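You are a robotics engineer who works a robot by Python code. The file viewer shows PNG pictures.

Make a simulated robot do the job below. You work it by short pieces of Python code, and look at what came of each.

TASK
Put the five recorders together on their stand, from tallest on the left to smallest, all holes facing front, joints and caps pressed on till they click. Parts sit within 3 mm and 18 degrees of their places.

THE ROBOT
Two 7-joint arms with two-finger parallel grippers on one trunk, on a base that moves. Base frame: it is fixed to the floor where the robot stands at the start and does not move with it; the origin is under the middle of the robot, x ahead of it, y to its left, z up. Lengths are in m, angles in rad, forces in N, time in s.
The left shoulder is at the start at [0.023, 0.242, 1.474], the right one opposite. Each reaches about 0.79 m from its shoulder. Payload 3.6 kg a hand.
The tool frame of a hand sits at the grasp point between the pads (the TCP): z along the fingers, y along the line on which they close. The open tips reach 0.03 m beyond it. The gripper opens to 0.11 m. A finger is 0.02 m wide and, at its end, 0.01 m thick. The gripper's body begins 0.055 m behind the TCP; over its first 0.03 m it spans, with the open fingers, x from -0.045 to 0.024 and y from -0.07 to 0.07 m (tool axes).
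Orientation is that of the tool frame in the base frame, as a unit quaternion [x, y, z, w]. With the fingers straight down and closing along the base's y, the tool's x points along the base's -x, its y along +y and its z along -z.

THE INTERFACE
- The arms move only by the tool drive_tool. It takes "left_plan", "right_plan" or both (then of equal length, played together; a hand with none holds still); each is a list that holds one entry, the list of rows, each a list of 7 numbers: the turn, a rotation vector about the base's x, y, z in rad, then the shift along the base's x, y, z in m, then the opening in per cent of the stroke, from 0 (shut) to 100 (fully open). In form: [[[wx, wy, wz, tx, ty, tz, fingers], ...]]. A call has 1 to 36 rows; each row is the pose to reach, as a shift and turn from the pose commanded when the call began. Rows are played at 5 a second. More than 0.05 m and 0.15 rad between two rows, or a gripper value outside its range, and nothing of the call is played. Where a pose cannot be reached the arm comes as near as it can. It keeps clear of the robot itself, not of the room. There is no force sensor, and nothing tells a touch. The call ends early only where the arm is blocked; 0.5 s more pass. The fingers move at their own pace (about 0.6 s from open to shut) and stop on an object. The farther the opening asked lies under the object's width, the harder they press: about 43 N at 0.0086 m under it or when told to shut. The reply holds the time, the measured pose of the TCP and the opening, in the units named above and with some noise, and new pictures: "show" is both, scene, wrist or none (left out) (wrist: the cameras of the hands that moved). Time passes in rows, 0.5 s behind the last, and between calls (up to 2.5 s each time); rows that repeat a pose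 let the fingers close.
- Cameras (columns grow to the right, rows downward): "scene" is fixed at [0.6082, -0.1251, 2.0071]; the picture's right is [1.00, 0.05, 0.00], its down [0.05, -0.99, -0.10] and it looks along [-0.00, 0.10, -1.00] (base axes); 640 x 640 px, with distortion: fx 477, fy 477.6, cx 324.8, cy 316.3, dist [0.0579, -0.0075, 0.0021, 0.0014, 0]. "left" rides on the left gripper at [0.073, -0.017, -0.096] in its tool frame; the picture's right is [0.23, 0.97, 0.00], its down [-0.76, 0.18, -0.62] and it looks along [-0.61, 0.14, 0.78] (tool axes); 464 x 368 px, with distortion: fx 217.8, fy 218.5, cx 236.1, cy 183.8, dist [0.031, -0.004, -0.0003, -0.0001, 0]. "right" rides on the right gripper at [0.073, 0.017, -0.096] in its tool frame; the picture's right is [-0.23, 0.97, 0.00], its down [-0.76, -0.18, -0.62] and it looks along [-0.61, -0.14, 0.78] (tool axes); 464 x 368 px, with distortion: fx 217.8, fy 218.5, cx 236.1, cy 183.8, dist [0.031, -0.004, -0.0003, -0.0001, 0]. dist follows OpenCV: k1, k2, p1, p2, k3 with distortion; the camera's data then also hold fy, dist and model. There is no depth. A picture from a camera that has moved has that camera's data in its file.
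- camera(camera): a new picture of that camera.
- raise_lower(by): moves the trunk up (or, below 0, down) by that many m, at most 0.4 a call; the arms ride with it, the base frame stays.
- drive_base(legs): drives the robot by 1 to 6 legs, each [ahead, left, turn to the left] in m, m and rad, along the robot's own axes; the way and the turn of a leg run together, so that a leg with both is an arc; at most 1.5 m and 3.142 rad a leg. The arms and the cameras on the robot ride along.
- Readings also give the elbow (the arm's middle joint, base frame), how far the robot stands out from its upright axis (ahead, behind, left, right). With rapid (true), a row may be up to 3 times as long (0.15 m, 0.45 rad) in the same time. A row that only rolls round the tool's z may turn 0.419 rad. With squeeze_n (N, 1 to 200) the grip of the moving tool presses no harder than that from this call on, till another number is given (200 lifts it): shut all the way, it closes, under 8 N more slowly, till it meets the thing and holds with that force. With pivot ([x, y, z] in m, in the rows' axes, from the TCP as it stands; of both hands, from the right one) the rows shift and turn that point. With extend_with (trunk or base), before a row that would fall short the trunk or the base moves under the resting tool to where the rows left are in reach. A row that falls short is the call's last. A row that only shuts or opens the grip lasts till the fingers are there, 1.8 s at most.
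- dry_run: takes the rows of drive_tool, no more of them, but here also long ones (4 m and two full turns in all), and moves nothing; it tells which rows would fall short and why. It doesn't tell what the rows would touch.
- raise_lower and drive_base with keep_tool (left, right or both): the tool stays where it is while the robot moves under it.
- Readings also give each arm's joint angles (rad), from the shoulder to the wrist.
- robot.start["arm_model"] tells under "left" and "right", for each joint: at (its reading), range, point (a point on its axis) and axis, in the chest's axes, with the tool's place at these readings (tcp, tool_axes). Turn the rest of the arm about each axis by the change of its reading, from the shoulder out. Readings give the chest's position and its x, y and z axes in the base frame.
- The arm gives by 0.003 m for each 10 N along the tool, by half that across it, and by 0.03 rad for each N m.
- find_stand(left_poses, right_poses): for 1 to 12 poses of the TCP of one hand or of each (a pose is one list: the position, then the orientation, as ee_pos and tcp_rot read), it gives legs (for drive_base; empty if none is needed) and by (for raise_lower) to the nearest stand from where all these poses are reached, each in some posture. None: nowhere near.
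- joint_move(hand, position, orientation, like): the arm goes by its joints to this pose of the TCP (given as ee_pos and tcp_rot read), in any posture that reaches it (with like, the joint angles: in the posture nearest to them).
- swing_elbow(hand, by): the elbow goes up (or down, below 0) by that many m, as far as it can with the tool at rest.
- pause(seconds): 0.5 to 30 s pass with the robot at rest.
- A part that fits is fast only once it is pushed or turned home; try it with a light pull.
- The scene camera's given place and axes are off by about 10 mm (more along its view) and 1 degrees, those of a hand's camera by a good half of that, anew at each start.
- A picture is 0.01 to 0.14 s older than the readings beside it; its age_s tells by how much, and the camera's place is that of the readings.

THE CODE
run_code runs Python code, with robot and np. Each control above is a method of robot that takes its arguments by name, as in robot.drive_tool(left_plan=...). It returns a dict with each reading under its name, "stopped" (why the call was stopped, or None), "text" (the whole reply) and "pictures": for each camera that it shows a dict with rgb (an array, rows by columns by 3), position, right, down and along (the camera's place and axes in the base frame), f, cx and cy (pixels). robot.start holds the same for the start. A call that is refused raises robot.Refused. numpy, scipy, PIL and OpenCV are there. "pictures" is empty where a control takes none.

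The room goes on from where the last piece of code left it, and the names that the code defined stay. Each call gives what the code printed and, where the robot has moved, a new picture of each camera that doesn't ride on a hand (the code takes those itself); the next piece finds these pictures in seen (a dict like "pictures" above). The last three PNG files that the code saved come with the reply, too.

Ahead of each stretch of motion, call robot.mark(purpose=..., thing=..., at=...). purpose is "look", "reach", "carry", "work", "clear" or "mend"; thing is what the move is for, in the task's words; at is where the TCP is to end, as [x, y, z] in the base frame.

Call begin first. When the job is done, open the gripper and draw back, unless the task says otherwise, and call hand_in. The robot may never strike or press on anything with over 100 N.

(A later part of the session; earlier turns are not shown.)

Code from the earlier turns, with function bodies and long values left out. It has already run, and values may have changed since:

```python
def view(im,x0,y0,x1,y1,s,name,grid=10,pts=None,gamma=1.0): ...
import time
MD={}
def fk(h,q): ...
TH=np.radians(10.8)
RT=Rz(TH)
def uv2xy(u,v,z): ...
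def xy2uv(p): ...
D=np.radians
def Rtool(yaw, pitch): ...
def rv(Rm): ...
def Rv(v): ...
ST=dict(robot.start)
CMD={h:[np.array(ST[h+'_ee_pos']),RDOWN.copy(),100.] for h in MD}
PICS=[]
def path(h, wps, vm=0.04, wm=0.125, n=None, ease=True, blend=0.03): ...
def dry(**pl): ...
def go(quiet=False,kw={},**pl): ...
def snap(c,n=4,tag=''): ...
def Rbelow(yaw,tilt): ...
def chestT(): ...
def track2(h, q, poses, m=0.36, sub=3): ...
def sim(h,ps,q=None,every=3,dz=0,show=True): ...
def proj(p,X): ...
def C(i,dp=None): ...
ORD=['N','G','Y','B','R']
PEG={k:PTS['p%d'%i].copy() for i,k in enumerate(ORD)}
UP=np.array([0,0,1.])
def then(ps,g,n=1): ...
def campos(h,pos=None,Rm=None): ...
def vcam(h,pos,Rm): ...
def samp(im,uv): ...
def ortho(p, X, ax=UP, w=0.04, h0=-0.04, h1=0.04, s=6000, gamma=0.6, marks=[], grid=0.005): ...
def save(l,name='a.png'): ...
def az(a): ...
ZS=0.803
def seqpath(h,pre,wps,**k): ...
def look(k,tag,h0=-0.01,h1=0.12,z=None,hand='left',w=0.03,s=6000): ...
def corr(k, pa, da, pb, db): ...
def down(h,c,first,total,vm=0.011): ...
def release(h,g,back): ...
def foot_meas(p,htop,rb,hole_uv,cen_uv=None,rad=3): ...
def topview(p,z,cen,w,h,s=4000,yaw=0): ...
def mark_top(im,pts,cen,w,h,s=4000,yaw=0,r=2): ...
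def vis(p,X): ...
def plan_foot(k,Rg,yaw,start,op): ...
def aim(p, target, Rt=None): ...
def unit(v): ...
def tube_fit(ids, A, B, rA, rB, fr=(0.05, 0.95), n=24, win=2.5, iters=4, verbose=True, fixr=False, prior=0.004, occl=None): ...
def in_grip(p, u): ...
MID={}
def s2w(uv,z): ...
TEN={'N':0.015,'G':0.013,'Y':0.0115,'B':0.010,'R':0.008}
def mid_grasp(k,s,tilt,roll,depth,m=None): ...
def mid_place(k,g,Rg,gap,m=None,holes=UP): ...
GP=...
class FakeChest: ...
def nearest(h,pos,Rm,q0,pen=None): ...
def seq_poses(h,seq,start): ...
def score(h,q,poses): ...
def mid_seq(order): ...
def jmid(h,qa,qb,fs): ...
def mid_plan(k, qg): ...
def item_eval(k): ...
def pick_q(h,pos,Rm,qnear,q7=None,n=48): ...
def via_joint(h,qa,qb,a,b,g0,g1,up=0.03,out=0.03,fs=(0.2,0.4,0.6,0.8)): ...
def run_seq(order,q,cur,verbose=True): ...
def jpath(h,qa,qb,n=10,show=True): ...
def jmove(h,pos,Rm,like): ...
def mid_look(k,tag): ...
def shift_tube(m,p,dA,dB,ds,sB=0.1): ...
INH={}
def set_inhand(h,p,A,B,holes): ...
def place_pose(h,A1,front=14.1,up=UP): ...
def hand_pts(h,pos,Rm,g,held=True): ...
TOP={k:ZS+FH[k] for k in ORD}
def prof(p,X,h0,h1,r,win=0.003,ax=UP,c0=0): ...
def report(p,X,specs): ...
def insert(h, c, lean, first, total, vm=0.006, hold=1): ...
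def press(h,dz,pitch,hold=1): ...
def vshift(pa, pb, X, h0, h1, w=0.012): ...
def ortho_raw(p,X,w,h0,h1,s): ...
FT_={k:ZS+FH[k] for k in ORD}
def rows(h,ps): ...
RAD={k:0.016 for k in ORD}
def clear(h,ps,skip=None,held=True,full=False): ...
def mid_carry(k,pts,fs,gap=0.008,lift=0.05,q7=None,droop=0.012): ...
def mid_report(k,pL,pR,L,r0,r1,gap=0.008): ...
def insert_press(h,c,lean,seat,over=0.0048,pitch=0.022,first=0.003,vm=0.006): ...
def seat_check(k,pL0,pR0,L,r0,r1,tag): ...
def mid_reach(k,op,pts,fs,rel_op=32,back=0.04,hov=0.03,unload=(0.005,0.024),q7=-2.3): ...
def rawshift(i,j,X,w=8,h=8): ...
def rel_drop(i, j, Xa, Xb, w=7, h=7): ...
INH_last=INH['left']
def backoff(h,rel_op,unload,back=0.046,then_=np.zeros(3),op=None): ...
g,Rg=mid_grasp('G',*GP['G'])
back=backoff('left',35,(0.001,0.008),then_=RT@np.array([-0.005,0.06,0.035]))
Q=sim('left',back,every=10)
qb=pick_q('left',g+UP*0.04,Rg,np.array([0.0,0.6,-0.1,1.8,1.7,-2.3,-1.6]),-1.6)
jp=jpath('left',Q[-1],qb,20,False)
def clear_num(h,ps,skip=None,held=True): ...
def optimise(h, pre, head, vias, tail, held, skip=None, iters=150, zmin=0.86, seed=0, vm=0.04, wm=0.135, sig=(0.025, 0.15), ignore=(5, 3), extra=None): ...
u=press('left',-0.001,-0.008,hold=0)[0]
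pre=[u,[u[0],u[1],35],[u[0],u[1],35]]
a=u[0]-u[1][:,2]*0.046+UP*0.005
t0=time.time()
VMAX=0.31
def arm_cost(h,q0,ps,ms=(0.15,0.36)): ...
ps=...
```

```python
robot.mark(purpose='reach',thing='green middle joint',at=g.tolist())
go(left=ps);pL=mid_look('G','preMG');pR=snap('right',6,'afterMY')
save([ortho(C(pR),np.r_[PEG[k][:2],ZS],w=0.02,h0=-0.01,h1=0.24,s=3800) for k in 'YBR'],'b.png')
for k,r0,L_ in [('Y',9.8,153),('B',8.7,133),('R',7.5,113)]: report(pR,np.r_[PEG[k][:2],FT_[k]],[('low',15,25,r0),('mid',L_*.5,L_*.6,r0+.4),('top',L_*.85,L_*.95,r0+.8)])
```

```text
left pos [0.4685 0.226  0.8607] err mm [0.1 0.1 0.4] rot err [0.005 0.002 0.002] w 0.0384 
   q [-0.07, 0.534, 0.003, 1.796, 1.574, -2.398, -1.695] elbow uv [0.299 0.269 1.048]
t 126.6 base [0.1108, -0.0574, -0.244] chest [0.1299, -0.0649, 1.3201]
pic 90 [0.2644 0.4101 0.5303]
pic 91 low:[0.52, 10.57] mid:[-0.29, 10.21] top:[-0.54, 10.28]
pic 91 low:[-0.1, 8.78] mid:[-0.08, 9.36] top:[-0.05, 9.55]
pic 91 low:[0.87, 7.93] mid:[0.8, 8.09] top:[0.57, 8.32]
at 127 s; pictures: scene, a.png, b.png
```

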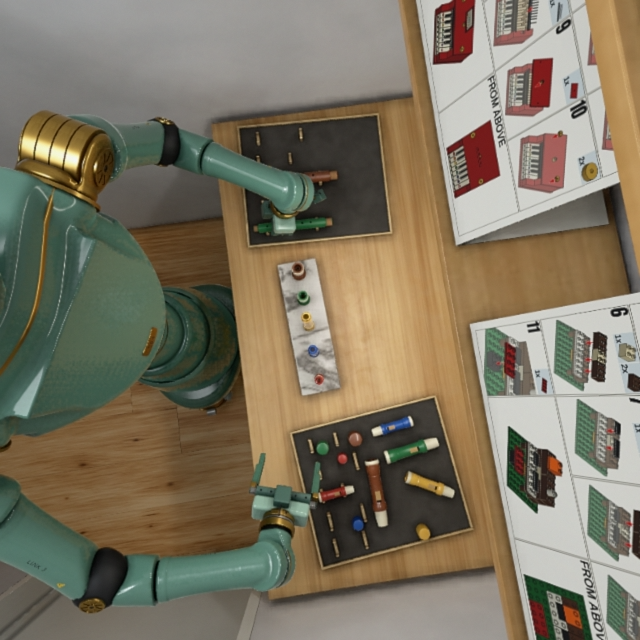

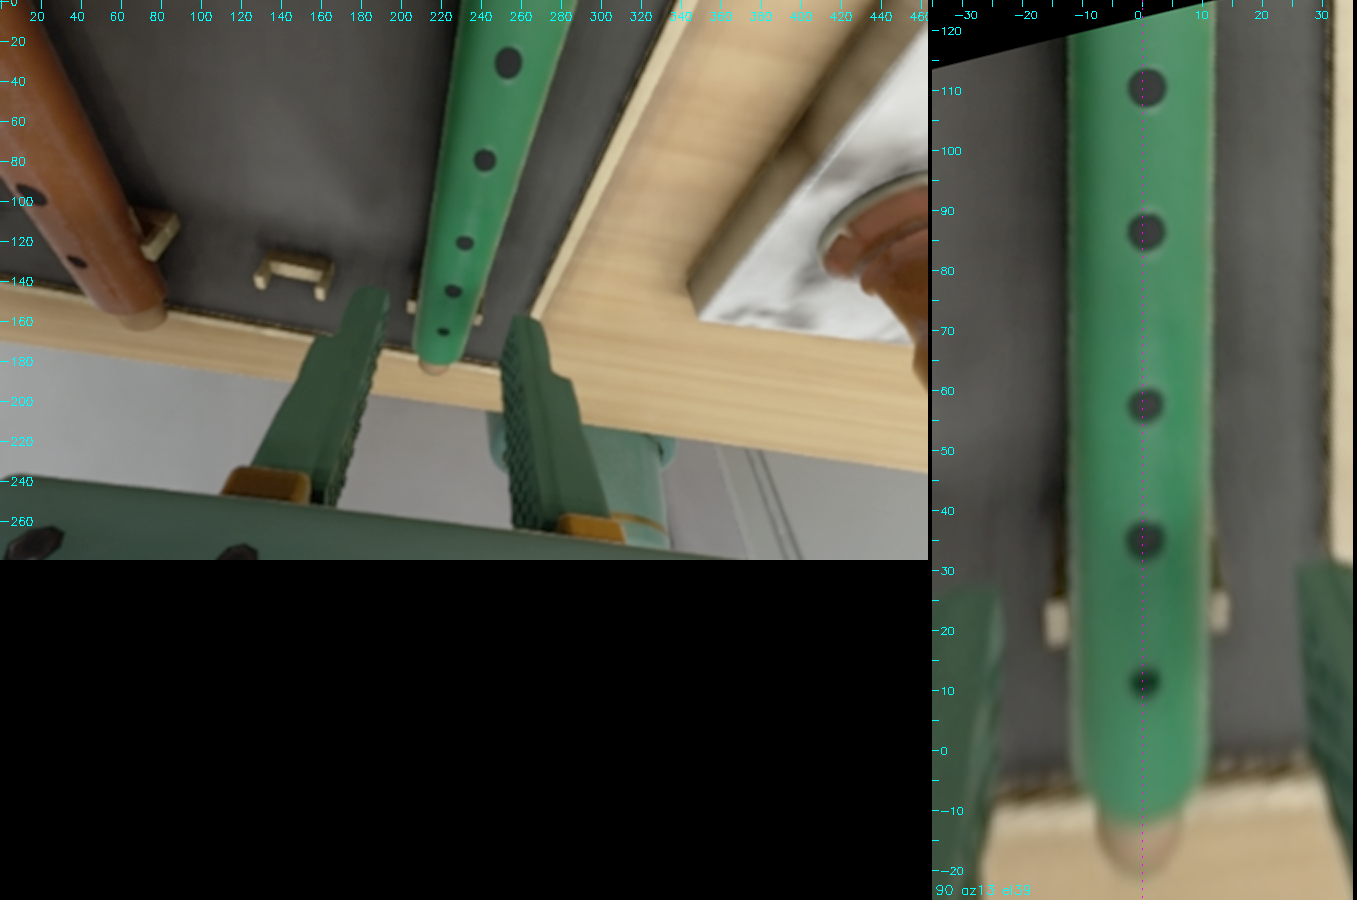

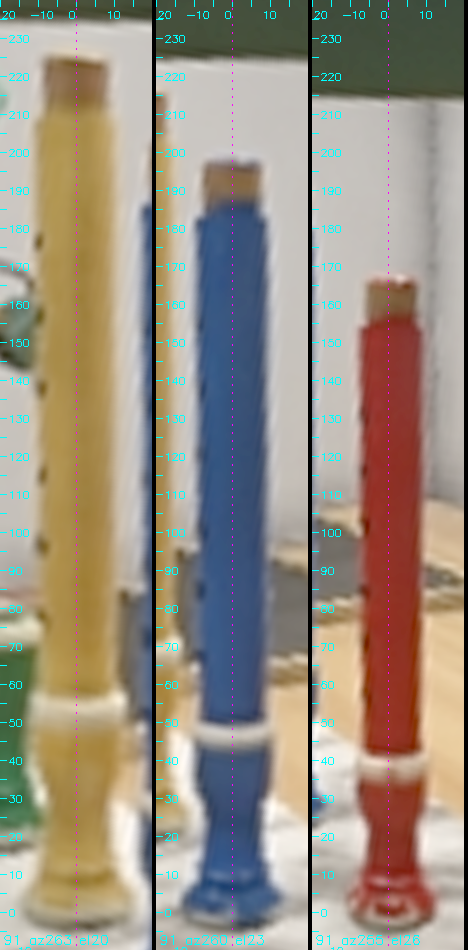

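```python
import inspect
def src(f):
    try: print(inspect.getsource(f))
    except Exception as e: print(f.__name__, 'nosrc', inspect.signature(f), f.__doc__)
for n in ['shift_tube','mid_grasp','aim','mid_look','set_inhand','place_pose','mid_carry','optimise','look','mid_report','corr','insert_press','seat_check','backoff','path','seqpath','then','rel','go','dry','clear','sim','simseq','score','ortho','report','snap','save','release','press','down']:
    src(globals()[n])
print(MID)
print(CMD)
print(TOP,RAD,TEN,GP,FT_)
```

```text
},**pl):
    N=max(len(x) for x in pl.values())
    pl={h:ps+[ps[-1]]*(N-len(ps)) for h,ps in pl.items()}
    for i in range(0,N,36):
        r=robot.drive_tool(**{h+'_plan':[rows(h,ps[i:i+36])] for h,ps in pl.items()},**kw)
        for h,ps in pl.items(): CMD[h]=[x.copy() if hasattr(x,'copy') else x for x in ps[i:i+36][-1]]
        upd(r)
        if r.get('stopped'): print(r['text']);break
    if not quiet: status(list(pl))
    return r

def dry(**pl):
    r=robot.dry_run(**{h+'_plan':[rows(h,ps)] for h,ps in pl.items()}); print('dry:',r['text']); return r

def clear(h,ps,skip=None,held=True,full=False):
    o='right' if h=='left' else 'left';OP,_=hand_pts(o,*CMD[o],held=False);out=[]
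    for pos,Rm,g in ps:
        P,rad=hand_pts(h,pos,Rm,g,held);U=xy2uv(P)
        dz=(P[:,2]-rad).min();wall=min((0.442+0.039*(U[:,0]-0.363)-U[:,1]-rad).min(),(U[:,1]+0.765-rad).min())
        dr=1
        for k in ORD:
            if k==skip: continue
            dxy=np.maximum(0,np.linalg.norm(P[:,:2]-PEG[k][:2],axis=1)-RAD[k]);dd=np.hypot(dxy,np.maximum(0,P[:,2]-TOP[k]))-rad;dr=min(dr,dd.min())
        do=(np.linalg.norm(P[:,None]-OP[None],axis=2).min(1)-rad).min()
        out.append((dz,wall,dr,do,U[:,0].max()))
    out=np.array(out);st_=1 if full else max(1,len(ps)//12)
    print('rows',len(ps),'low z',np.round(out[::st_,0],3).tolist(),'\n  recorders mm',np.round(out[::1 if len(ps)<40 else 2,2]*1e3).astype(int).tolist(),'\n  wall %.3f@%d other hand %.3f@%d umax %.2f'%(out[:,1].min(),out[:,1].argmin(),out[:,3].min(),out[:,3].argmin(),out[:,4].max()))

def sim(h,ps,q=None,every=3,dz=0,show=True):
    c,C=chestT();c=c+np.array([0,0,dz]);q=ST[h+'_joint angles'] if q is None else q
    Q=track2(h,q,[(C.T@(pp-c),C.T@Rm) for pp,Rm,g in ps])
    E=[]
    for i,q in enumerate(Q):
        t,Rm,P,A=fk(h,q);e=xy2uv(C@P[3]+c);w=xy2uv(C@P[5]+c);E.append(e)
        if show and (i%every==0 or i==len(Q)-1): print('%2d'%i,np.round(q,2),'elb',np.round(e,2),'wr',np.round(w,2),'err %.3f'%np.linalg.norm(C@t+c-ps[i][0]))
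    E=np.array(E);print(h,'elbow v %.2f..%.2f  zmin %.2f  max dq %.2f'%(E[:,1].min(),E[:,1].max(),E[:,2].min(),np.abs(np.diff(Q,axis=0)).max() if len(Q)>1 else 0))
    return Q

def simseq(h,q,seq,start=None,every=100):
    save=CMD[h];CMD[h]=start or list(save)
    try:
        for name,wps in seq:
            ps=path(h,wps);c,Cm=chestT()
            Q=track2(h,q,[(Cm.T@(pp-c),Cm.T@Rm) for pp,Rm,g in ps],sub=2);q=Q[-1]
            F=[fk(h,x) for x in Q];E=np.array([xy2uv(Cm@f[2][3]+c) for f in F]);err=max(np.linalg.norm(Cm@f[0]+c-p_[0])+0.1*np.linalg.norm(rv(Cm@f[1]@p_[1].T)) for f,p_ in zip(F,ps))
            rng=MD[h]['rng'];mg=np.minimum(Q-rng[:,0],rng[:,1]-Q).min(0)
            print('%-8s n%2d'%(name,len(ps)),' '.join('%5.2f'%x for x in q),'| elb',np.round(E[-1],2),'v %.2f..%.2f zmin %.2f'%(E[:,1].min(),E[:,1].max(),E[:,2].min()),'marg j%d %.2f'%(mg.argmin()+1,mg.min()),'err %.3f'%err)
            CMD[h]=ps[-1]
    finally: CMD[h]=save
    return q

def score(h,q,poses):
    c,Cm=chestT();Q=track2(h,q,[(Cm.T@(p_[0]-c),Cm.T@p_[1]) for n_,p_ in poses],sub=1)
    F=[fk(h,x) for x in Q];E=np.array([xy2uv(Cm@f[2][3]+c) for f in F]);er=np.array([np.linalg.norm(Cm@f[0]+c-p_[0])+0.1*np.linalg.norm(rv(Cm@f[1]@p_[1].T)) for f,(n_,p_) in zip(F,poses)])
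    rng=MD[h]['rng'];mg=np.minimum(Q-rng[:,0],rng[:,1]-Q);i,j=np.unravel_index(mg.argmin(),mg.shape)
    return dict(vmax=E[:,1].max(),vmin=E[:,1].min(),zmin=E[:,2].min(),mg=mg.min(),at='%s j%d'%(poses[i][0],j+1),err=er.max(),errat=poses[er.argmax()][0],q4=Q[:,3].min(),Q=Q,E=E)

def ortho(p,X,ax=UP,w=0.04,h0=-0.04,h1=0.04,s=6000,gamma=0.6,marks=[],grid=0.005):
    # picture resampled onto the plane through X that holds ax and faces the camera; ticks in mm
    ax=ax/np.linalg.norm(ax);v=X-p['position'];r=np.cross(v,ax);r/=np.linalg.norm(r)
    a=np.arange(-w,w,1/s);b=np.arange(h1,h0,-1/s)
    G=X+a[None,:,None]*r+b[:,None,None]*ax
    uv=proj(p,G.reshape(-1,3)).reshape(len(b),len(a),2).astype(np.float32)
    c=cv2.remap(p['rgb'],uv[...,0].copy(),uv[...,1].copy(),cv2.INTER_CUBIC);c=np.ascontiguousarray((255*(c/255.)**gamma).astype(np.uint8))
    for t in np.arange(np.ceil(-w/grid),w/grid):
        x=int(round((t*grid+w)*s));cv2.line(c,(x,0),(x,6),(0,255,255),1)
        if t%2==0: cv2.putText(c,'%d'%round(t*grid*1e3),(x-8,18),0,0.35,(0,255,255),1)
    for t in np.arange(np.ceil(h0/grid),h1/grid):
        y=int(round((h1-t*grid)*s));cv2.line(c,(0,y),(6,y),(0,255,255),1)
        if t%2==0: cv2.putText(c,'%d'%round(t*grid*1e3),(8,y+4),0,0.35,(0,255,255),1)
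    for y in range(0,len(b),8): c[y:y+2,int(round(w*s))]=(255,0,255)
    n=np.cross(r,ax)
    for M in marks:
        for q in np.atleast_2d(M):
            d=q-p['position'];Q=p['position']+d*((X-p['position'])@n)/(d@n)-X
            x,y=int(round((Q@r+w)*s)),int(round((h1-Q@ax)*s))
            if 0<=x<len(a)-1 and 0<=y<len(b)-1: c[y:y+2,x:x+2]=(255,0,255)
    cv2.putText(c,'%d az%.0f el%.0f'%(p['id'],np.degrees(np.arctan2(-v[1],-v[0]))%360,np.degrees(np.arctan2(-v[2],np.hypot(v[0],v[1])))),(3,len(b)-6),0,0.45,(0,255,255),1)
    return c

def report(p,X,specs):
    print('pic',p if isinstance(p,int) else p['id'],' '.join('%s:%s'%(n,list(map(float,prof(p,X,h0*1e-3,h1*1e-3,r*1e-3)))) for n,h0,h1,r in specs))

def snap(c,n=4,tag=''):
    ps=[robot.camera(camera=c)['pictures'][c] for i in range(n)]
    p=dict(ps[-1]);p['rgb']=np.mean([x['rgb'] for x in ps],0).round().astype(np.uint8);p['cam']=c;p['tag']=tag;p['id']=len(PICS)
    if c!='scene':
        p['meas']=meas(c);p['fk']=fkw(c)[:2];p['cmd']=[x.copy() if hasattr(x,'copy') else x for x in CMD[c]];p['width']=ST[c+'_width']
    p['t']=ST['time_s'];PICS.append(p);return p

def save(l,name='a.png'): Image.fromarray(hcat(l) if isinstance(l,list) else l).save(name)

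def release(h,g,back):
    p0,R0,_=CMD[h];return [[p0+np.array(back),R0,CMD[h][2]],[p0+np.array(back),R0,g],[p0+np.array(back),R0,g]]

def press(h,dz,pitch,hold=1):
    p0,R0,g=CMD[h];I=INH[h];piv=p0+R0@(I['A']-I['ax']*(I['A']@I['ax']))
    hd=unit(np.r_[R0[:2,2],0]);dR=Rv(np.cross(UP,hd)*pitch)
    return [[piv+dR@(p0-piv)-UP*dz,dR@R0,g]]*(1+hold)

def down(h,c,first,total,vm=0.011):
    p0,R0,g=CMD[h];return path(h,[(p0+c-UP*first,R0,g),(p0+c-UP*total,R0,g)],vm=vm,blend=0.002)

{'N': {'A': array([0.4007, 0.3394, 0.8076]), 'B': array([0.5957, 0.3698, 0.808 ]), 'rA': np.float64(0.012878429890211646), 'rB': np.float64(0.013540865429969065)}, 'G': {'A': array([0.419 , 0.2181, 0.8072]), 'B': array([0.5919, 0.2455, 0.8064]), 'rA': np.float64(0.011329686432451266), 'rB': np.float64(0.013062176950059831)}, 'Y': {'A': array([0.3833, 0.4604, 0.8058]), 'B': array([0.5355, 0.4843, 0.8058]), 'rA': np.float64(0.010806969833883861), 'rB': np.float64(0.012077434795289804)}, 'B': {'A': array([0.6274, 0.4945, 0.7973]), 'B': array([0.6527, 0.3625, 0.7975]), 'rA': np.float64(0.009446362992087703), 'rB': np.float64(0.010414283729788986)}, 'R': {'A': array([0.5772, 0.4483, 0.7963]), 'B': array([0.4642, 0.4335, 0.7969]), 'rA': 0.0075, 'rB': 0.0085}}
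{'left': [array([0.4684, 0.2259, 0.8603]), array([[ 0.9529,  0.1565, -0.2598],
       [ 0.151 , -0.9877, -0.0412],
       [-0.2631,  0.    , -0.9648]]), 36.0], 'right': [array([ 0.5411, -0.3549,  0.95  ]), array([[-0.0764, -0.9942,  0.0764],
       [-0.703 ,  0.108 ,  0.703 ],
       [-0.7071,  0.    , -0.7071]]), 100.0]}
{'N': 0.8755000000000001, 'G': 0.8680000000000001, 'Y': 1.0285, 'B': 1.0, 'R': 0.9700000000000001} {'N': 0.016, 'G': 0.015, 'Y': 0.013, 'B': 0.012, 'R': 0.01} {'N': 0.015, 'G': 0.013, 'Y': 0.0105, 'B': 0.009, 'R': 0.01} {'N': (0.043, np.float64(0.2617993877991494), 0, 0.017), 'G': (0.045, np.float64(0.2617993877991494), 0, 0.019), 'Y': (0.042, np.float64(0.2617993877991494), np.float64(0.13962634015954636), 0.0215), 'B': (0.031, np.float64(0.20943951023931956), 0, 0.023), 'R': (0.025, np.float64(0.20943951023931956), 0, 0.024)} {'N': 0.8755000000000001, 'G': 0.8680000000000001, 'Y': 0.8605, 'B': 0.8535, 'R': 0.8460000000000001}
at 127 s; pictures: none, as the robot has not moved
```

```python
MIDG0={k:np.copy(v) for k,v in MID['G'].items()}
shift_tube(MID['G'],90,-0.6,-0.3,0.5)
MID['G']['A'][2]=0.807;MID['G']['B'][2]=0.807
g,Rg=mid_grasp('G',*GP['G']);tp,tR=aim(PICS[90],g,Rg)
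print(g,tp,tp-CMD['left'][0],np.degrees(rv(tR@CMD['left'][1].T)))
m=MID['G']
save([view(PICS[90]['rgb'],0,0,464,280,2,None,grid=20,gamma=0.7),ortho(C(90),m['A'],m['B']-m['A'],w=0.035,h0=-0.025,h1=0.125,s=6000)])
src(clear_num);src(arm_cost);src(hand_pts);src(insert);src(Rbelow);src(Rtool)
print(ST['left_joint angles'],ST['right_joint angles'])
```

```text
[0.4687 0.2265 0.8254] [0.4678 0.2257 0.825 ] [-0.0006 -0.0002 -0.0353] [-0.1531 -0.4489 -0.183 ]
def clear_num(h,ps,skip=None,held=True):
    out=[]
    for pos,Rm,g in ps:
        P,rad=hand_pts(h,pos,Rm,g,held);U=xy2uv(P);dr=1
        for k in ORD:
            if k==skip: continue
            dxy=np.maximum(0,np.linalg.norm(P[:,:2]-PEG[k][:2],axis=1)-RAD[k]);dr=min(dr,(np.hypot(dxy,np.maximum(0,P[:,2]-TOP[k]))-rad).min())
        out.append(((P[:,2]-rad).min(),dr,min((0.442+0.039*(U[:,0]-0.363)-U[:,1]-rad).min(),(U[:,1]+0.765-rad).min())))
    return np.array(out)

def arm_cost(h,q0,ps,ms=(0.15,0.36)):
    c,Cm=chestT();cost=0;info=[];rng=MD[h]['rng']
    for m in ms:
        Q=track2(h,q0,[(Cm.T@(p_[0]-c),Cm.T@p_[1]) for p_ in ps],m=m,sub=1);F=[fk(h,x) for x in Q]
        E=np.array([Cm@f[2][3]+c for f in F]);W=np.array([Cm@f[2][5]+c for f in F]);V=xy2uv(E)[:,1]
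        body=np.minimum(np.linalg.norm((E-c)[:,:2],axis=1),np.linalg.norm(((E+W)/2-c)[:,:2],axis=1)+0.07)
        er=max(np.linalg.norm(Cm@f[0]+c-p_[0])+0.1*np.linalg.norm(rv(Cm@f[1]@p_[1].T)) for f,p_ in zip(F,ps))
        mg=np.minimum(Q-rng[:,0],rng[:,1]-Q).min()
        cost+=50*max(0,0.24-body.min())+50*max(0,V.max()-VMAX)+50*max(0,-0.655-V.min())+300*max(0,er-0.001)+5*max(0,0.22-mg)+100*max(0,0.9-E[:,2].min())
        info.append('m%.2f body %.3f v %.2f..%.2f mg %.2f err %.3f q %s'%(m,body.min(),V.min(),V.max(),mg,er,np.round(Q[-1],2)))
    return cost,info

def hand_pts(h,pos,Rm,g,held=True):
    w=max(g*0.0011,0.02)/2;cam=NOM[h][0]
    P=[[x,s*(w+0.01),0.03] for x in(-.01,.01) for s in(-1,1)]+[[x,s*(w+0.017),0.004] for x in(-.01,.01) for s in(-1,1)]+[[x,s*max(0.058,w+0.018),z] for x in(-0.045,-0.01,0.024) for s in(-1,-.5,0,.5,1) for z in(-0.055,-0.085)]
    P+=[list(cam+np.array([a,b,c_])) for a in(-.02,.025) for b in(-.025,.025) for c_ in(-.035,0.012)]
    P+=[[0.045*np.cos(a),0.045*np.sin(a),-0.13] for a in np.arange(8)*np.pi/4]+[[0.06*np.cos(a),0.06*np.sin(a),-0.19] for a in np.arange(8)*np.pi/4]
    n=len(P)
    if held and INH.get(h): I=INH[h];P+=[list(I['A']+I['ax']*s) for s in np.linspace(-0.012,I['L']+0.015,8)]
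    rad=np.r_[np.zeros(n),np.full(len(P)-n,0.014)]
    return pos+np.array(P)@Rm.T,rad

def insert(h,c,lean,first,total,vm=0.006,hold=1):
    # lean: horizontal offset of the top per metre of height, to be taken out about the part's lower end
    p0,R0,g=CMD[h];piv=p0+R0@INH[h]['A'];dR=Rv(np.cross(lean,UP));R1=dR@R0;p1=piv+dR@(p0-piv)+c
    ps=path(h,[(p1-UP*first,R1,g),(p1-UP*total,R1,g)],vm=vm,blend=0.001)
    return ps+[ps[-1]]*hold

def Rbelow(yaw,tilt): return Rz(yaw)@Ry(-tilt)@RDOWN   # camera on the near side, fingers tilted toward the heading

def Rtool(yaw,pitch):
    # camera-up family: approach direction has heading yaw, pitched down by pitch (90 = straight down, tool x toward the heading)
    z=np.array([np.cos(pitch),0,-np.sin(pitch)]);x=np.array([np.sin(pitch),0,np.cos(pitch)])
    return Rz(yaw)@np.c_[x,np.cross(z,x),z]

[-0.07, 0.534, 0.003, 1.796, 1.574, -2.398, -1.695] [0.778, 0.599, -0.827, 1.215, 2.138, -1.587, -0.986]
at 127 s; pictures: a.png
```

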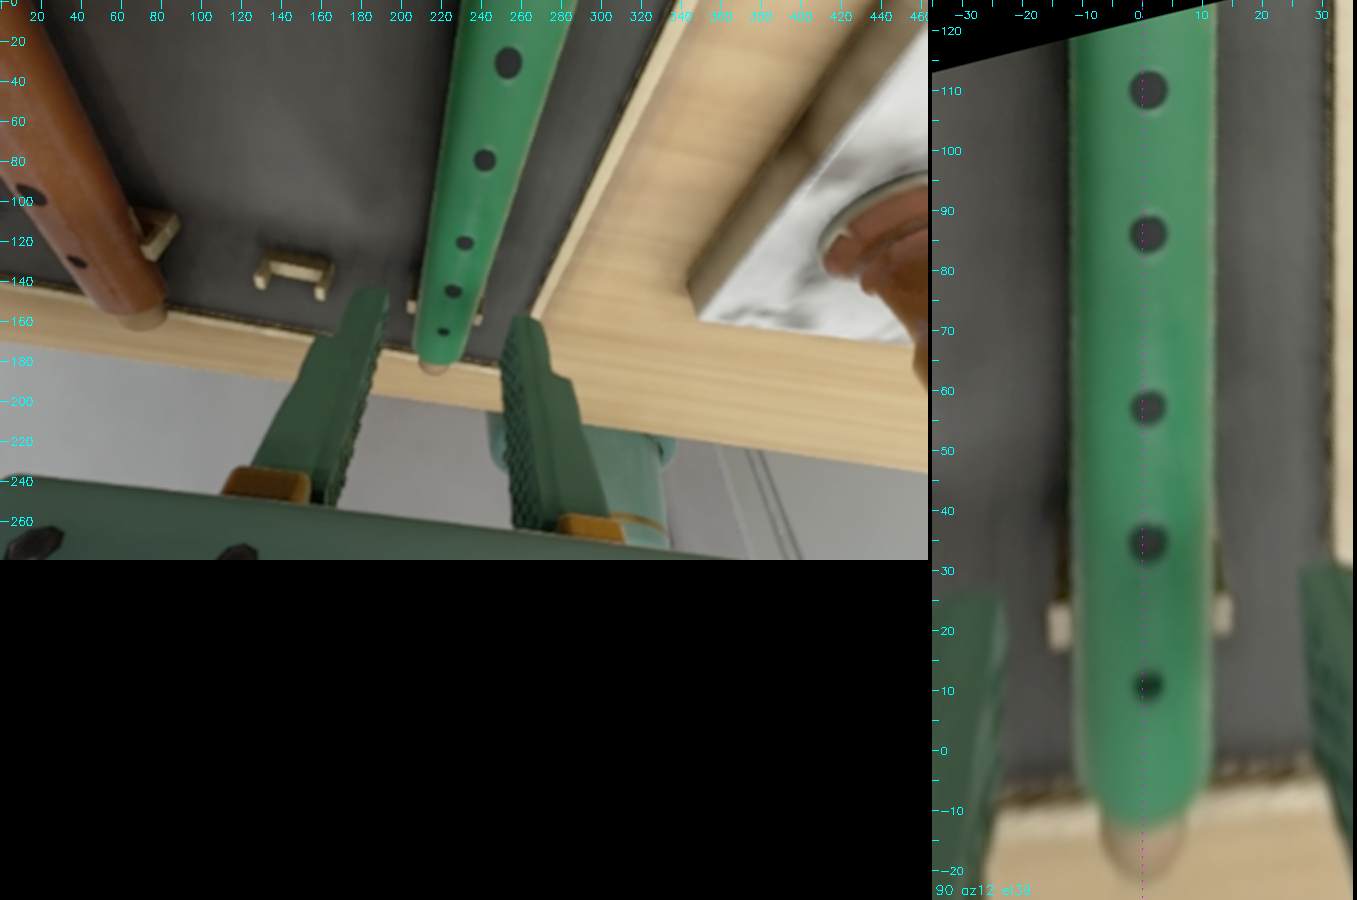

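```python
robot.mark(purpose='reach',thing='green middle joint',at=tp.tolist())
ps=then(path('left',[(tp,tR,36)],vm=0.02),0,1)
r=go(left=ps)
pL=mid_look('G','G mid closed')
```

```text
left pos [0.468  0.2252 0.8255] err mm [ 0.2 -0.5  0.5] rot err [-0.002  0.003  0.004] w 0.0215 
   q [-0.072, 0.456, 0.021, 1.691, 1.381, -2.253, -1.885] elbow uv [0.283 0.251 1.038]
t 128.3 base [0.1108, -0.0574, -0.244] chest [0.1298, -0.0649, 1.3203]
pic 92 [-0.2361 -0.3918  0.1181]
at 128 s; pictures: scene, a.png
```

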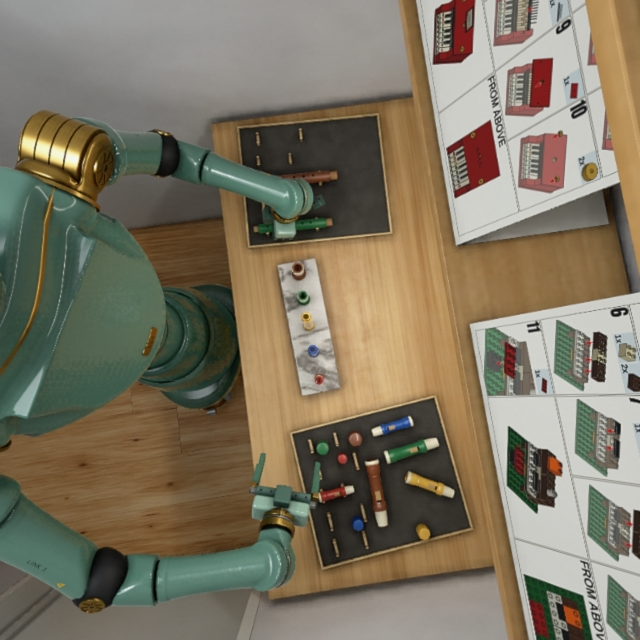

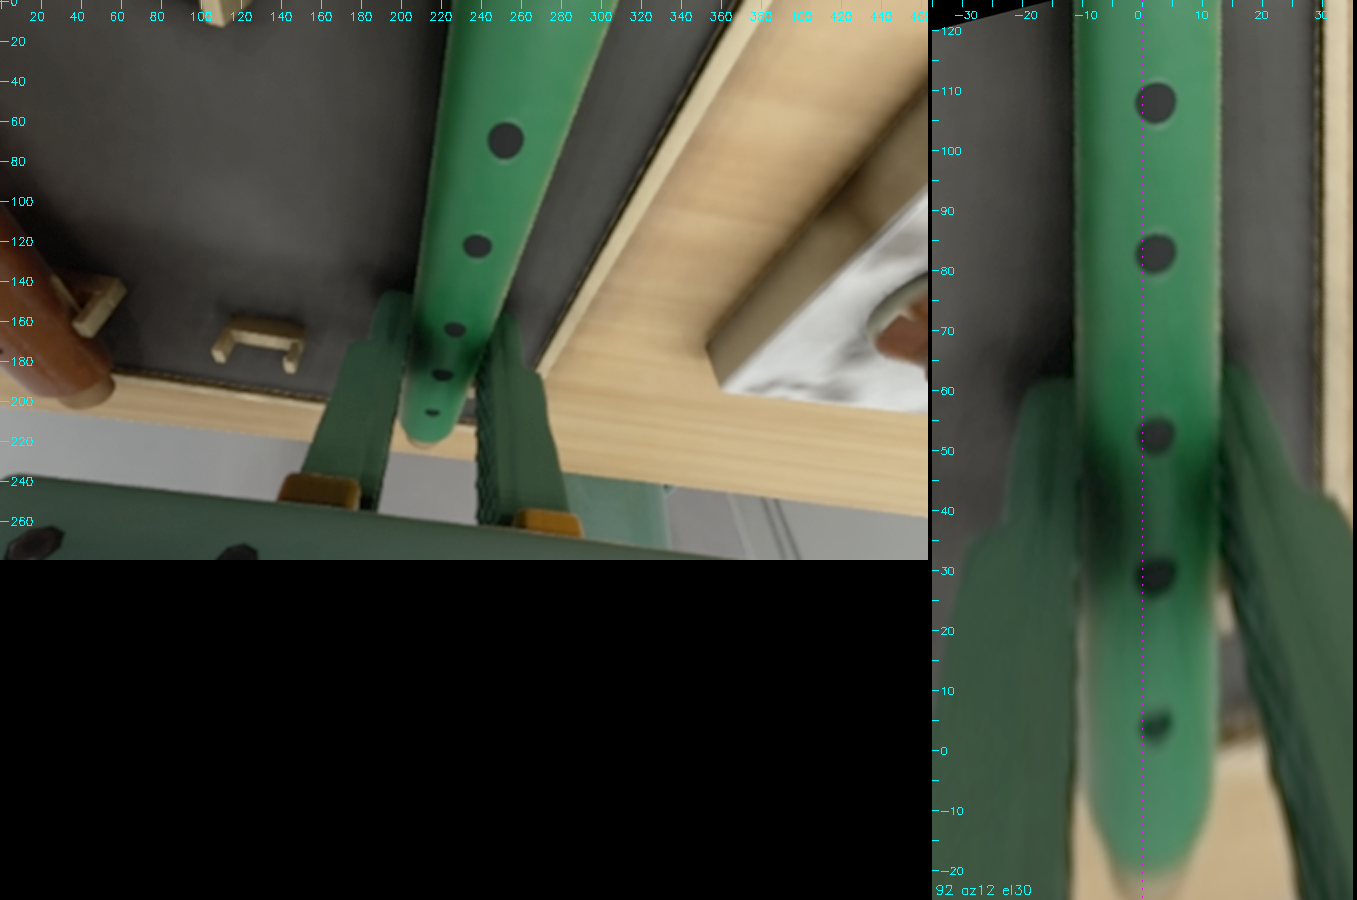

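```python
shift_tube(MID['G'],92,0.9,0.9,0)
set_inhand('left',pL,MID['G']['A'],MID['G']['B'],UP)
k='G'
g,Rg,_=CMD['left'];p1,R1=place_pose('left',np.r_[PEG[k][:2],FT_[k]+TEN[k]+0.009],up=unit(UP-az(14.1)*0.012));qn=np.array(ST['left_joint angles'])
print(xy2uv(g),xy2uv(p1),[ (kk,np.round(xy2uv(PEG[kk]),3)) for kk in ORD])
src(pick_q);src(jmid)
qb=pick_q('left',p1+UP*0.03,R1,qn,None);print(qb)
print(np.degrees(np.linalg.norm(rv(R1@Rg.T))))
```

```text
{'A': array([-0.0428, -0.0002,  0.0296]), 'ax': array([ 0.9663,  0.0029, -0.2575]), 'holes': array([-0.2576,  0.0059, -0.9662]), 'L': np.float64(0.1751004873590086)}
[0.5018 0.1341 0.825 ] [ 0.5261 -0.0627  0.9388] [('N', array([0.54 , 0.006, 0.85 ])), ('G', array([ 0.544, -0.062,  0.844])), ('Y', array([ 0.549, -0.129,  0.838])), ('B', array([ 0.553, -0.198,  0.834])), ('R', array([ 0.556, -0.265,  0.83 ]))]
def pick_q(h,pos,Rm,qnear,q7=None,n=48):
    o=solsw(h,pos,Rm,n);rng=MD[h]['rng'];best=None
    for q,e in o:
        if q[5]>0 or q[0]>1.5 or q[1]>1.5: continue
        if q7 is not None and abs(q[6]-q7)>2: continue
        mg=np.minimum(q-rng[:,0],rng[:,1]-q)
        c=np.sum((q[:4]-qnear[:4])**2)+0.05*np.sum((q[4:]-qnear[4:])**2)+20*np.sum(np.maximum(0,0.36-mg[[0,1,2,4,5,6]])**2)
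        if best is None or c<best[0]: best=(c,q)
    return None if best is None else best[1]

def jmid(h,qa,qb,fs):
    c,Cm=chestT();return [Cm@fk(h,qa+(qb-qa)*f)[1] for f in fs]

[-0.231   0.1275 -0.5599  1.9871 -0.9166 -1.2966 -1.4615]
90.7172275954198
at 128 s; pictures: none, as the robot has not moved
```

```python
Rs=jmid('left',qn,qb,[0.33,0.7])
head=[(g+UP*0.05,Rg,0)]
vias=[[uv2xy(0.50,0.10,0.94),Rs[0],0],[uv2xy(0.51,0.01,0.985),Rs[1],0]]
tail=[(p1+UP*0.03,R1,0),(p1,R1,0)]
import time;t0=time.time()
ps=optimise('left',[],head,vias,tail,True,skip='G',iters=120,zmin=0.84)
for x in ps:x[2]=0
print(time.time()-t0)
clear('left',ps,skip='G');Q=sim('left',ps,every=4)
# watch hand
pw=uv2xy(0.414,-0.338,0.95);Rw=Rbelow(TH+D(58),D(46))
print(xy2uv(campos('right',pw,Rw)) if 'campos' in globals() else None)
pr=path('right',[(pw,Rw,100)],n=min(len(ps),14))
clear('right',pr,held=False);sim('right',pr,every=5)
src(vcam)
```

```text
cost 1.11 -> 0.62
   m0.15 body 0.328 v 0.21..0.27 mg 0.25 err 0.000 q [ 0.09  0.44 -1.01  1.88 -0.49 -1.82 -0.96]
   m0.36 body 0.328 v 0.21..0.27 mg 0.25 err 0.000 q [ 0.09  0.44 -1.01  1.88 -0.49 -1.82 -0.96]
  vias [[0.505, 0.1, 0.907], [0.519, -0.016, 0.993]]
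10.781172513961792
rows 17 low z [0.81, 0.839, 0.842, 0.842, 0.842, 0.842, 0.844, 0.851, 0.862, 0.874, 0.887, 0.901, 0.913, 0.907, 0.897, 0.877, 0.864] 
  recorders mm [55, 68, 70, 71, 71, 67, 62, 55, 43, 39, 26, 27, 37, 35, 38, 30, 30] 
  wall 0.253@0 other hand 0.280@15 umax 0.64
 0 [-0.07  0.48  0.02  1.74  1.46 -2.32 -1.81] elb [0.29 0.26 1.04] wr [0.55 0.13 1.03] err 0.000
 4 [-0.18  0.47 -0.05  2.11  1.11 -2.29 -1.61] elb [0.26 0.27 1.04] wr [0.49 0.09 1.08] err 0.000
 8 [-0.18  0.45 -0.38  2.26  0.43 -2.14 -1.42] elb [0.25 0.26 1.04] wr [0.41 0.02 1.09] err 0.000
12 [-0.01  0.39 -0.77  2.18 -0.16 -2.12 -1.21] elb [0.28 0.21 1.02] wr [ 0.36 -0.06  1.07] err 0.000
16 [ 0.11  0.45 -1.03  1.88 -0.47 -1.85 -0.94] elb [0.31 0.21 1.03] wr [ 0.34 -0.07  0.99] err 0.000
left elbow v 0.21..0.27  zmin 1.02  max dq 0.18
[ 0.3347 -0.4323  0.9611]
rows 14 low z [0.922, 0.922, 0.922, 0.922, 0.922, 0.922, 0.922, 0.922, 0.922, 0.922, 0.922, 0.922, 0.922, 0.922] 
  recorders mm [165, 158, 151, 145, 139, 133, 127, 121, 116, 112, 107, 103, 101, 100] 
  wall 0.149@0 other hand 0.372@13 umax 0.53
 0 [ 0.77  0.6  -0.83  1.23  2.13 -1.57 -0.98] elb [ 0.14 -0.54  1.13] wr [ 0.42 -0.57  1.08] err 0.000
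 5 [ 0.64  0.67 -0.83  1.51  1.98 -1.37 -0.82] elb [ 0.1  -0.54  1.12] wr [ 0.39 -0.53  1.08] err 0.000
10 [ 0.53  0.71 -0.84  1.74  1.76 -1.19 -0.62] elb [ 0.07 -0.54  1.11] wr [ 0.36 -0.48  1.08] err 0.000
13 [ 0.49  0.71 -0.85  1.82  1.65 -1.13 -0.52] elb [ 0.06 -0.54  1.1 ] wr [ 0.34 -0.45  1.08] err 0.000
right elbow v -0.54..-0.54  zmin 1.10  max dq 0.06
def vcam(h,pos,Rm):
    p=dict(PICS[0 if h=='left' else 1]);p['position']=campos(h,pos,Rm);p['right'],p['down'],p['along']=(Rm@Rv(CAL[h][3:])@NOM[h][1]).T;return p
at 128 s; pictures: none, as the robot has not moved
```

```python
pw=uv2xy(0.435,-0.272,0.945);Rw=Rbelow(TH+D(58),D(46))
pr=path('right',[(pw,Rw,100)],n=len(ps)-2)
clear('right',pr,held=False);sim('right',pr,every=50)
pr2=pr+[pr[-1]]*2
r=dry(left=ps,right=pr2)
if 'short' not in r['text'] or 'none' in r['text'].lower() or 'No row' in r['text']:
    print('ok')
```

```text
rows 15 low z [0.922, 0.921, 0.921, 0.92, 0.92, 0.92, 0.919, 0.919, 0.919, 0.918, 0.918, 0.918, 0.917, 0.917, 0.917] 
  recorders mm [163, 152, 141, 129, 118, 108, 97, 87, 77, 68, 60, 52, 47, 44, 44] 
  wall 0.151@0 other hand 0.302@14 umax 0.54
 0 [ 0.77  0.6  -0.83  1.23  2.13 -1.57 -0.98] elb [ 0.14 -0.54  1.13] wr [ 0.42 -0.57  1.08] err 0.000
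14 [ 0.52  0.55 -0.93  1.81  1.46 -1.13 -0.35] elb [ 0.1  -0.5   1.08] wr [ 0.36 -0.39  1.08] err 0.000
right elbow v -0.54..-0.50  zmin 1.08  max dq 0.06
dry: every row is in reach
ok
at 128 s; pictures: scene
```

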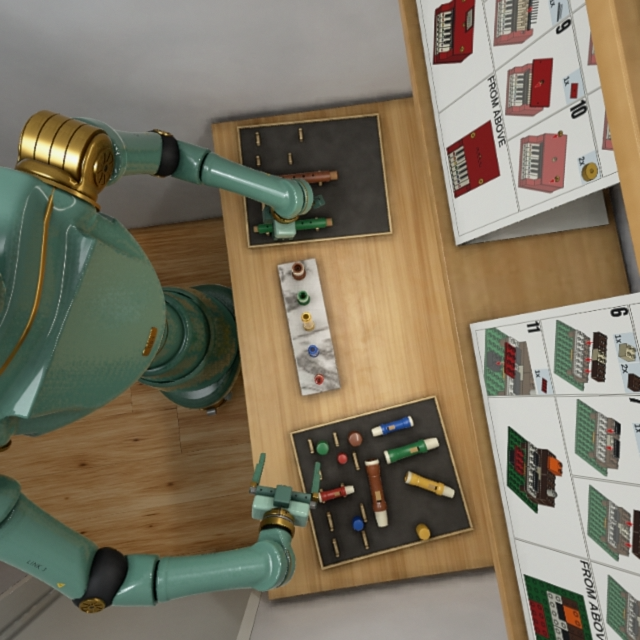

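```python
robot.mark(purpose='carry',thing='green middle joint',at=p1.tolist())
r=go(left=ps,right=pr2)
pL,pR=look('G','G mid hover',h0=-0.05,h1=0.23,z=FT_['G'],w=0.025,s=3200)
X=mid_report('G',pL,pR,175,11.0,12.2,gap=0.009)
```

```text
left pos [0.5283 0.037  0.9386] err mm [-0.2  0.  -0.2] rot err [-0.003 -0.001 -0.004] w 0.0215 
   q [0.103, 0.447, -1.025, 1.888, -0.473, -1.843, -0.946] elbow uv [0.309 0.208 1.029]
right pos [ 0.48   -0.1862  0.9458] err mm [ 1.7 -0.5  0.8] rot err [-0.004  0.     0.004] w 0.1102 
   q [0.522, 0.559, -0.939, 1.82, 1.463, -1.134, -0.347] elbow uv [ 0.099 -0.507  1.078]
t 132.3 base [0.1108, -0.0574, -0.244] chest [0.1298, -0.065, 1.3199]
pics 93 94 err [-0.4082 -0.4961  0.6012]
pic 94 bulb:[-0.25, 12.03] tenon:[0.68, 7.48] low:[0.32, 10.53] mid:[-1.01, 11.34] top:[1.26, 12.58]
pic 93 low:[0.68, 11.55] top:[0.58, 11.87]
at 132 s; pictures: scene, a.png, b.png
```

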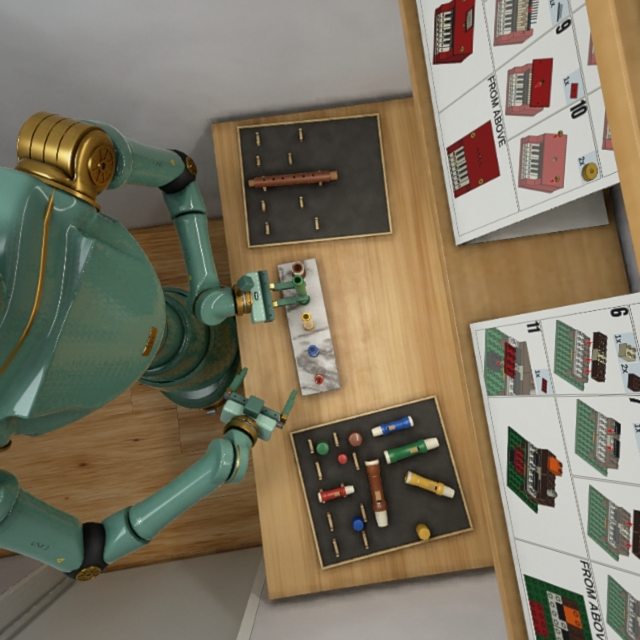

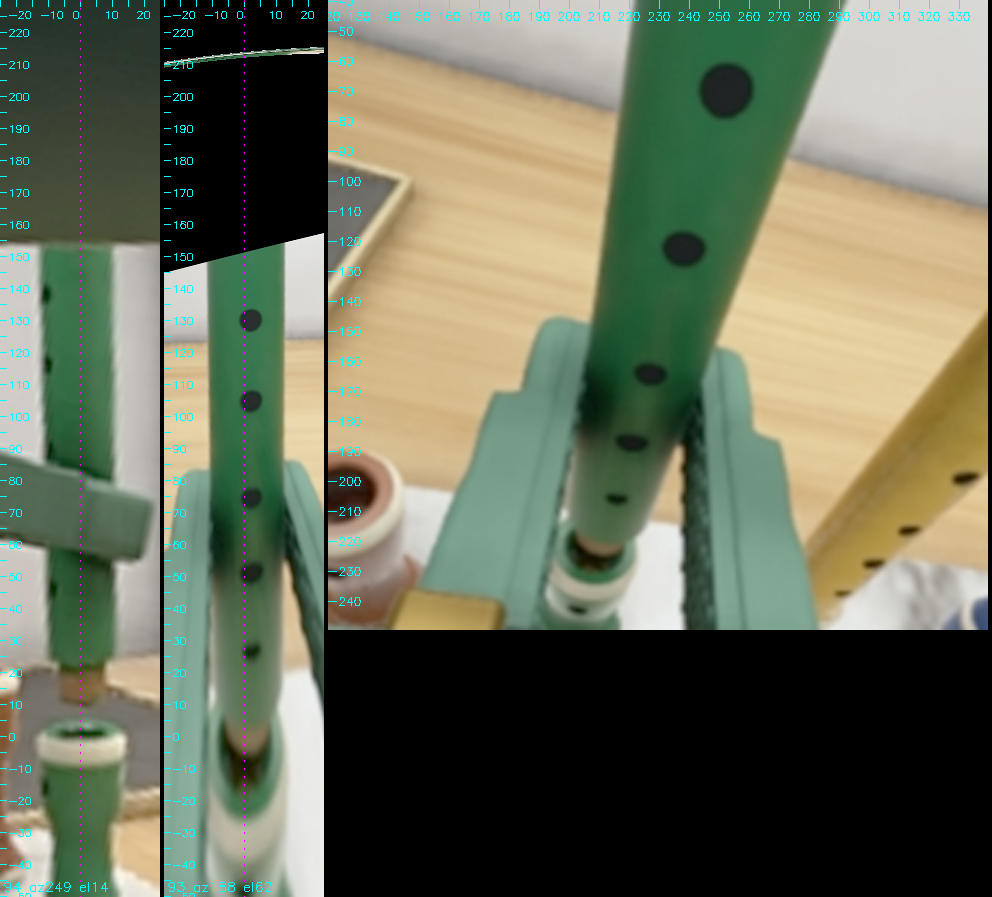

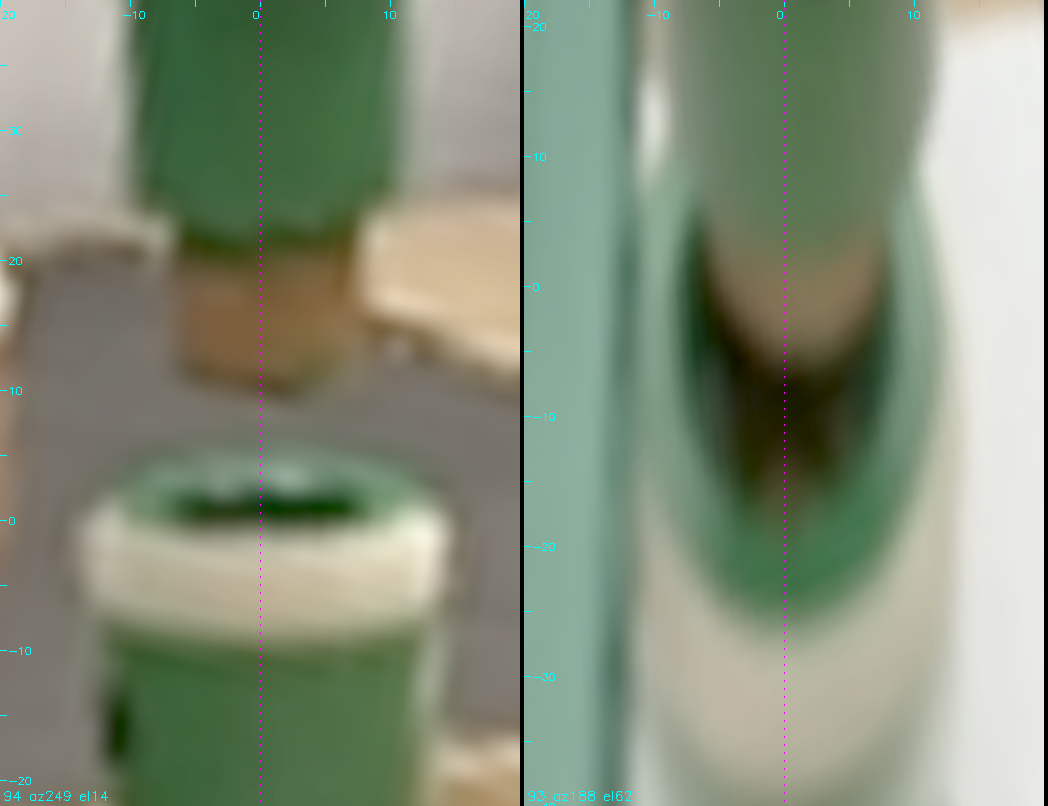

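```python
c=corr('G',pR,-0.1,pL,-0.7);lean=corr('G',pR,-0.9,pL,-0.1)/0.1;print(c*1e3,lean)
ps=insert_press('left',c,lean,0.0214,over=0.0078,pitch=0.024)
robot.mark(purpose='work',thing='green middle joint',at=ps[-1][0].tolist())
pL0,pR0=pL,pR
r=go(left=ps)
pL,pR=seat_check('G',pL0,pR0,130,11.0,12.0,'G mid pressed')
```

```text
[0.1722 0.731  0.    ] [-0.0098 -0.0004  0.    ]
left pos [0.5293 0.038  0.9178] err mm [0.1 0.3 7.6] rot err [ 0.    -0.019  0.004] w 0.0215 
   q [0.106, 0.431, -1.03, 1.805, -0.487, -1.801, -0.908] elbow uv [0.308 0.209 1.026]
t 134.0 base [0.1108, -0.0574, -0.244] chest [0.1288, -0.0652, 1.3201]
pics 95 96 err [ 0.3102 -0.3654  6.5167]
pic 96 bulb:[0.14, 12.3] low:[0.56, 9.84] mid:[0.52, 11.16] top:[0.47, 11.41]
in hand (array([-0.0715,  0.0135]), 0.9983408461330306)
at 134 s; pictures: scene, a.png, b.png
```

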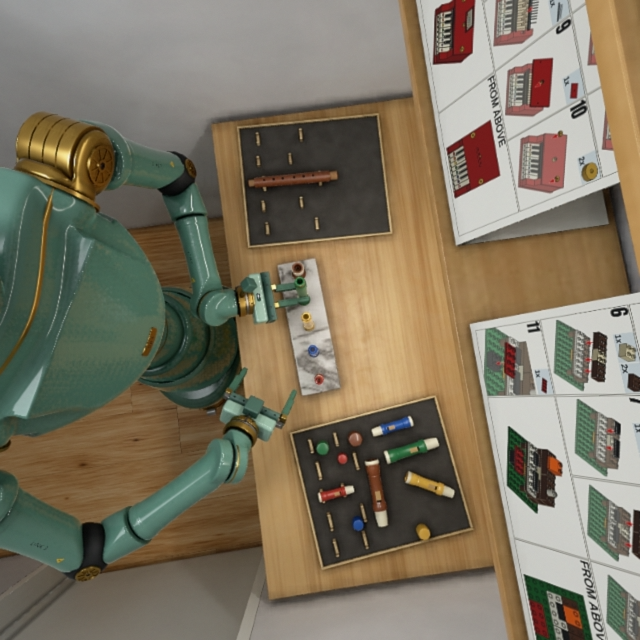

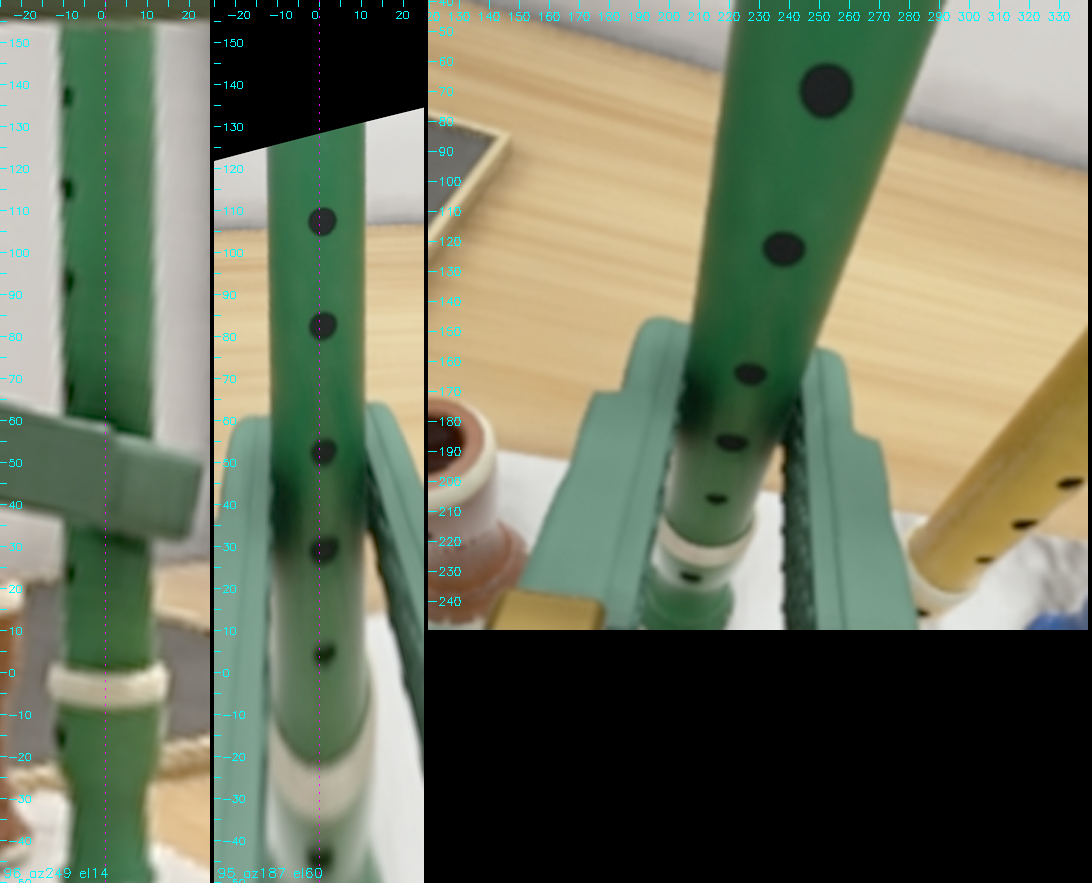

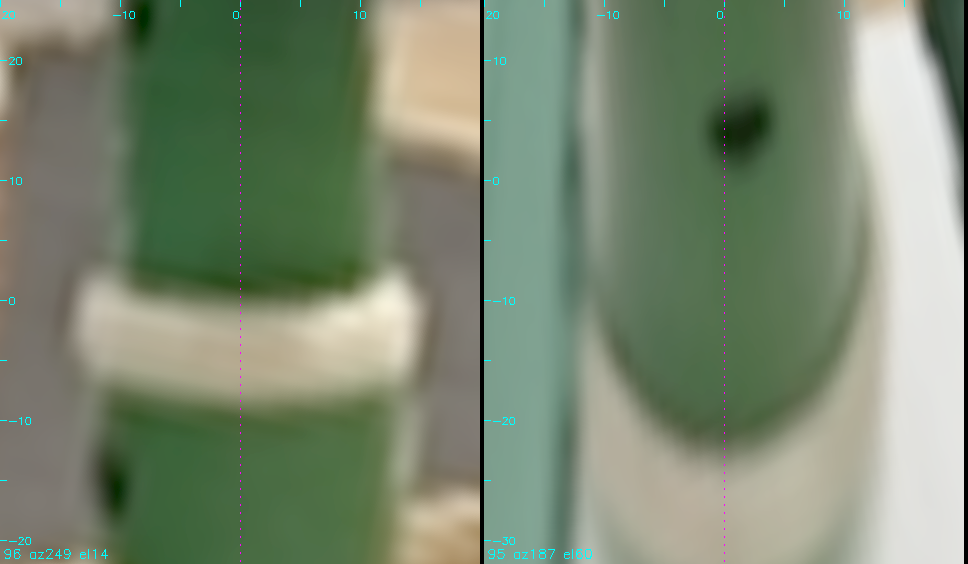

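```python
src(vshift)
def zprof(p,X,h0,h1,a0,a1,step=0.0001):
    p=C(p);v=X-p['position'];rr=unit(np.cross(v,UP));a=np.linspace(a0,a1,9);b=np.arange(h0,h1,step)
    G=X+a[None,:,None]*rr+b[:,None,None]*UP
    return b,samp(p['rgb'],proj(p,G.reshape(-1,3)).reshape(len(b),len(a),2)).mean(1)
X=np.r_[PEG['G'][:2],FT_['G']]
for pid,hs in ((94,[46,116,138]),(96,[24,93,115])):
    out=[]
    for h in hs+[-15]:
        b,pr_=zprof(pid,X,(h-8)*1e-3,(h+8)*1e-3,-0.0115,-0.008);y=pr_.sum(1);w=np.maximum(0,(y.max()+y.min())/2-y);out.append(round((b*w).sum()/w.sum()*1e3,2))
    print(pid,out)
print([(p['id'],p['cam'],p['tag']) for p in PICS[78:]])
XY=np.r_[PEG['Y'][:2],FT_['Y']]
save([ortho(C(96),X,w=0.02,h0=-0.022,h1=0.025,s=10000),ortho(C(96),XY,w=0.02,h0=-0.022,h1=0.025,s=10000),ortho(C(96),np.r_[PEG['B'][:2],FT_['B']],w=0.02,h0=-0.022,h1=0.025,s=10000)])
```

```text
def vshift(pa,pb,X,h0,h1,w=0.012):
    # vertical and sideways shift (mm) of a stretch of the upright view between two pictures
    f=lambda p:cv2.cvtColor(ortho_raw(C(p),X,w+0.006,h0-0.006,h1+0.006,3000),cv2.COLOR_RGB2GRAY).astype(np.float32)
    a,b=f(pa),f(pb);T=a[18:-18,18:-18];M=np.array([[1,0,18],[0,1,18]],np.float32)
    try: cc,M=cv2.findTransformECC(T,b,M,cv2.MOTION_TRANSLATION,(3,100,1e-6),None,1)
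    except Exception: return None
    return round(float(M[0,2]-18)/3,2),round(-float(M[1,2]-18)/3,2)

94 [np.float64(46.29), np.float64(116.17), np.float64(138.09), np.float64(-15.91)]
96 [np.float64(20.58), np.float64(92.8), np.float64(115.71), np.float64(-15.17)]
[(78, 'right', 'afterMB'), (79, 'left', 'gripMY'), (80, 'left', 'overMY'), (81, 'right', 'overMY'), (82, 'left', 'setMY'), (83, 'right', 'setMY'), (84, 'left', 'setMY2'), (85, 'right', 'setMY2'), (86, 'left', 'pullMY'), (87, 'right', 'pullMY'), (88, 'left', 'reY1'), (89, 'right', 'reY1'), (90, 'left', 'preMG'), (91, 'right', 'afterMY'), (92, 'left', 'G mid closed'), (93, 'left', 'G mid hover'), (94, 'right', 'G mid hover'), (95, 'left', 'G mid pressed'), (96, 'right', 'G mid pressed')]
at 134 s; pictures: a.png
```

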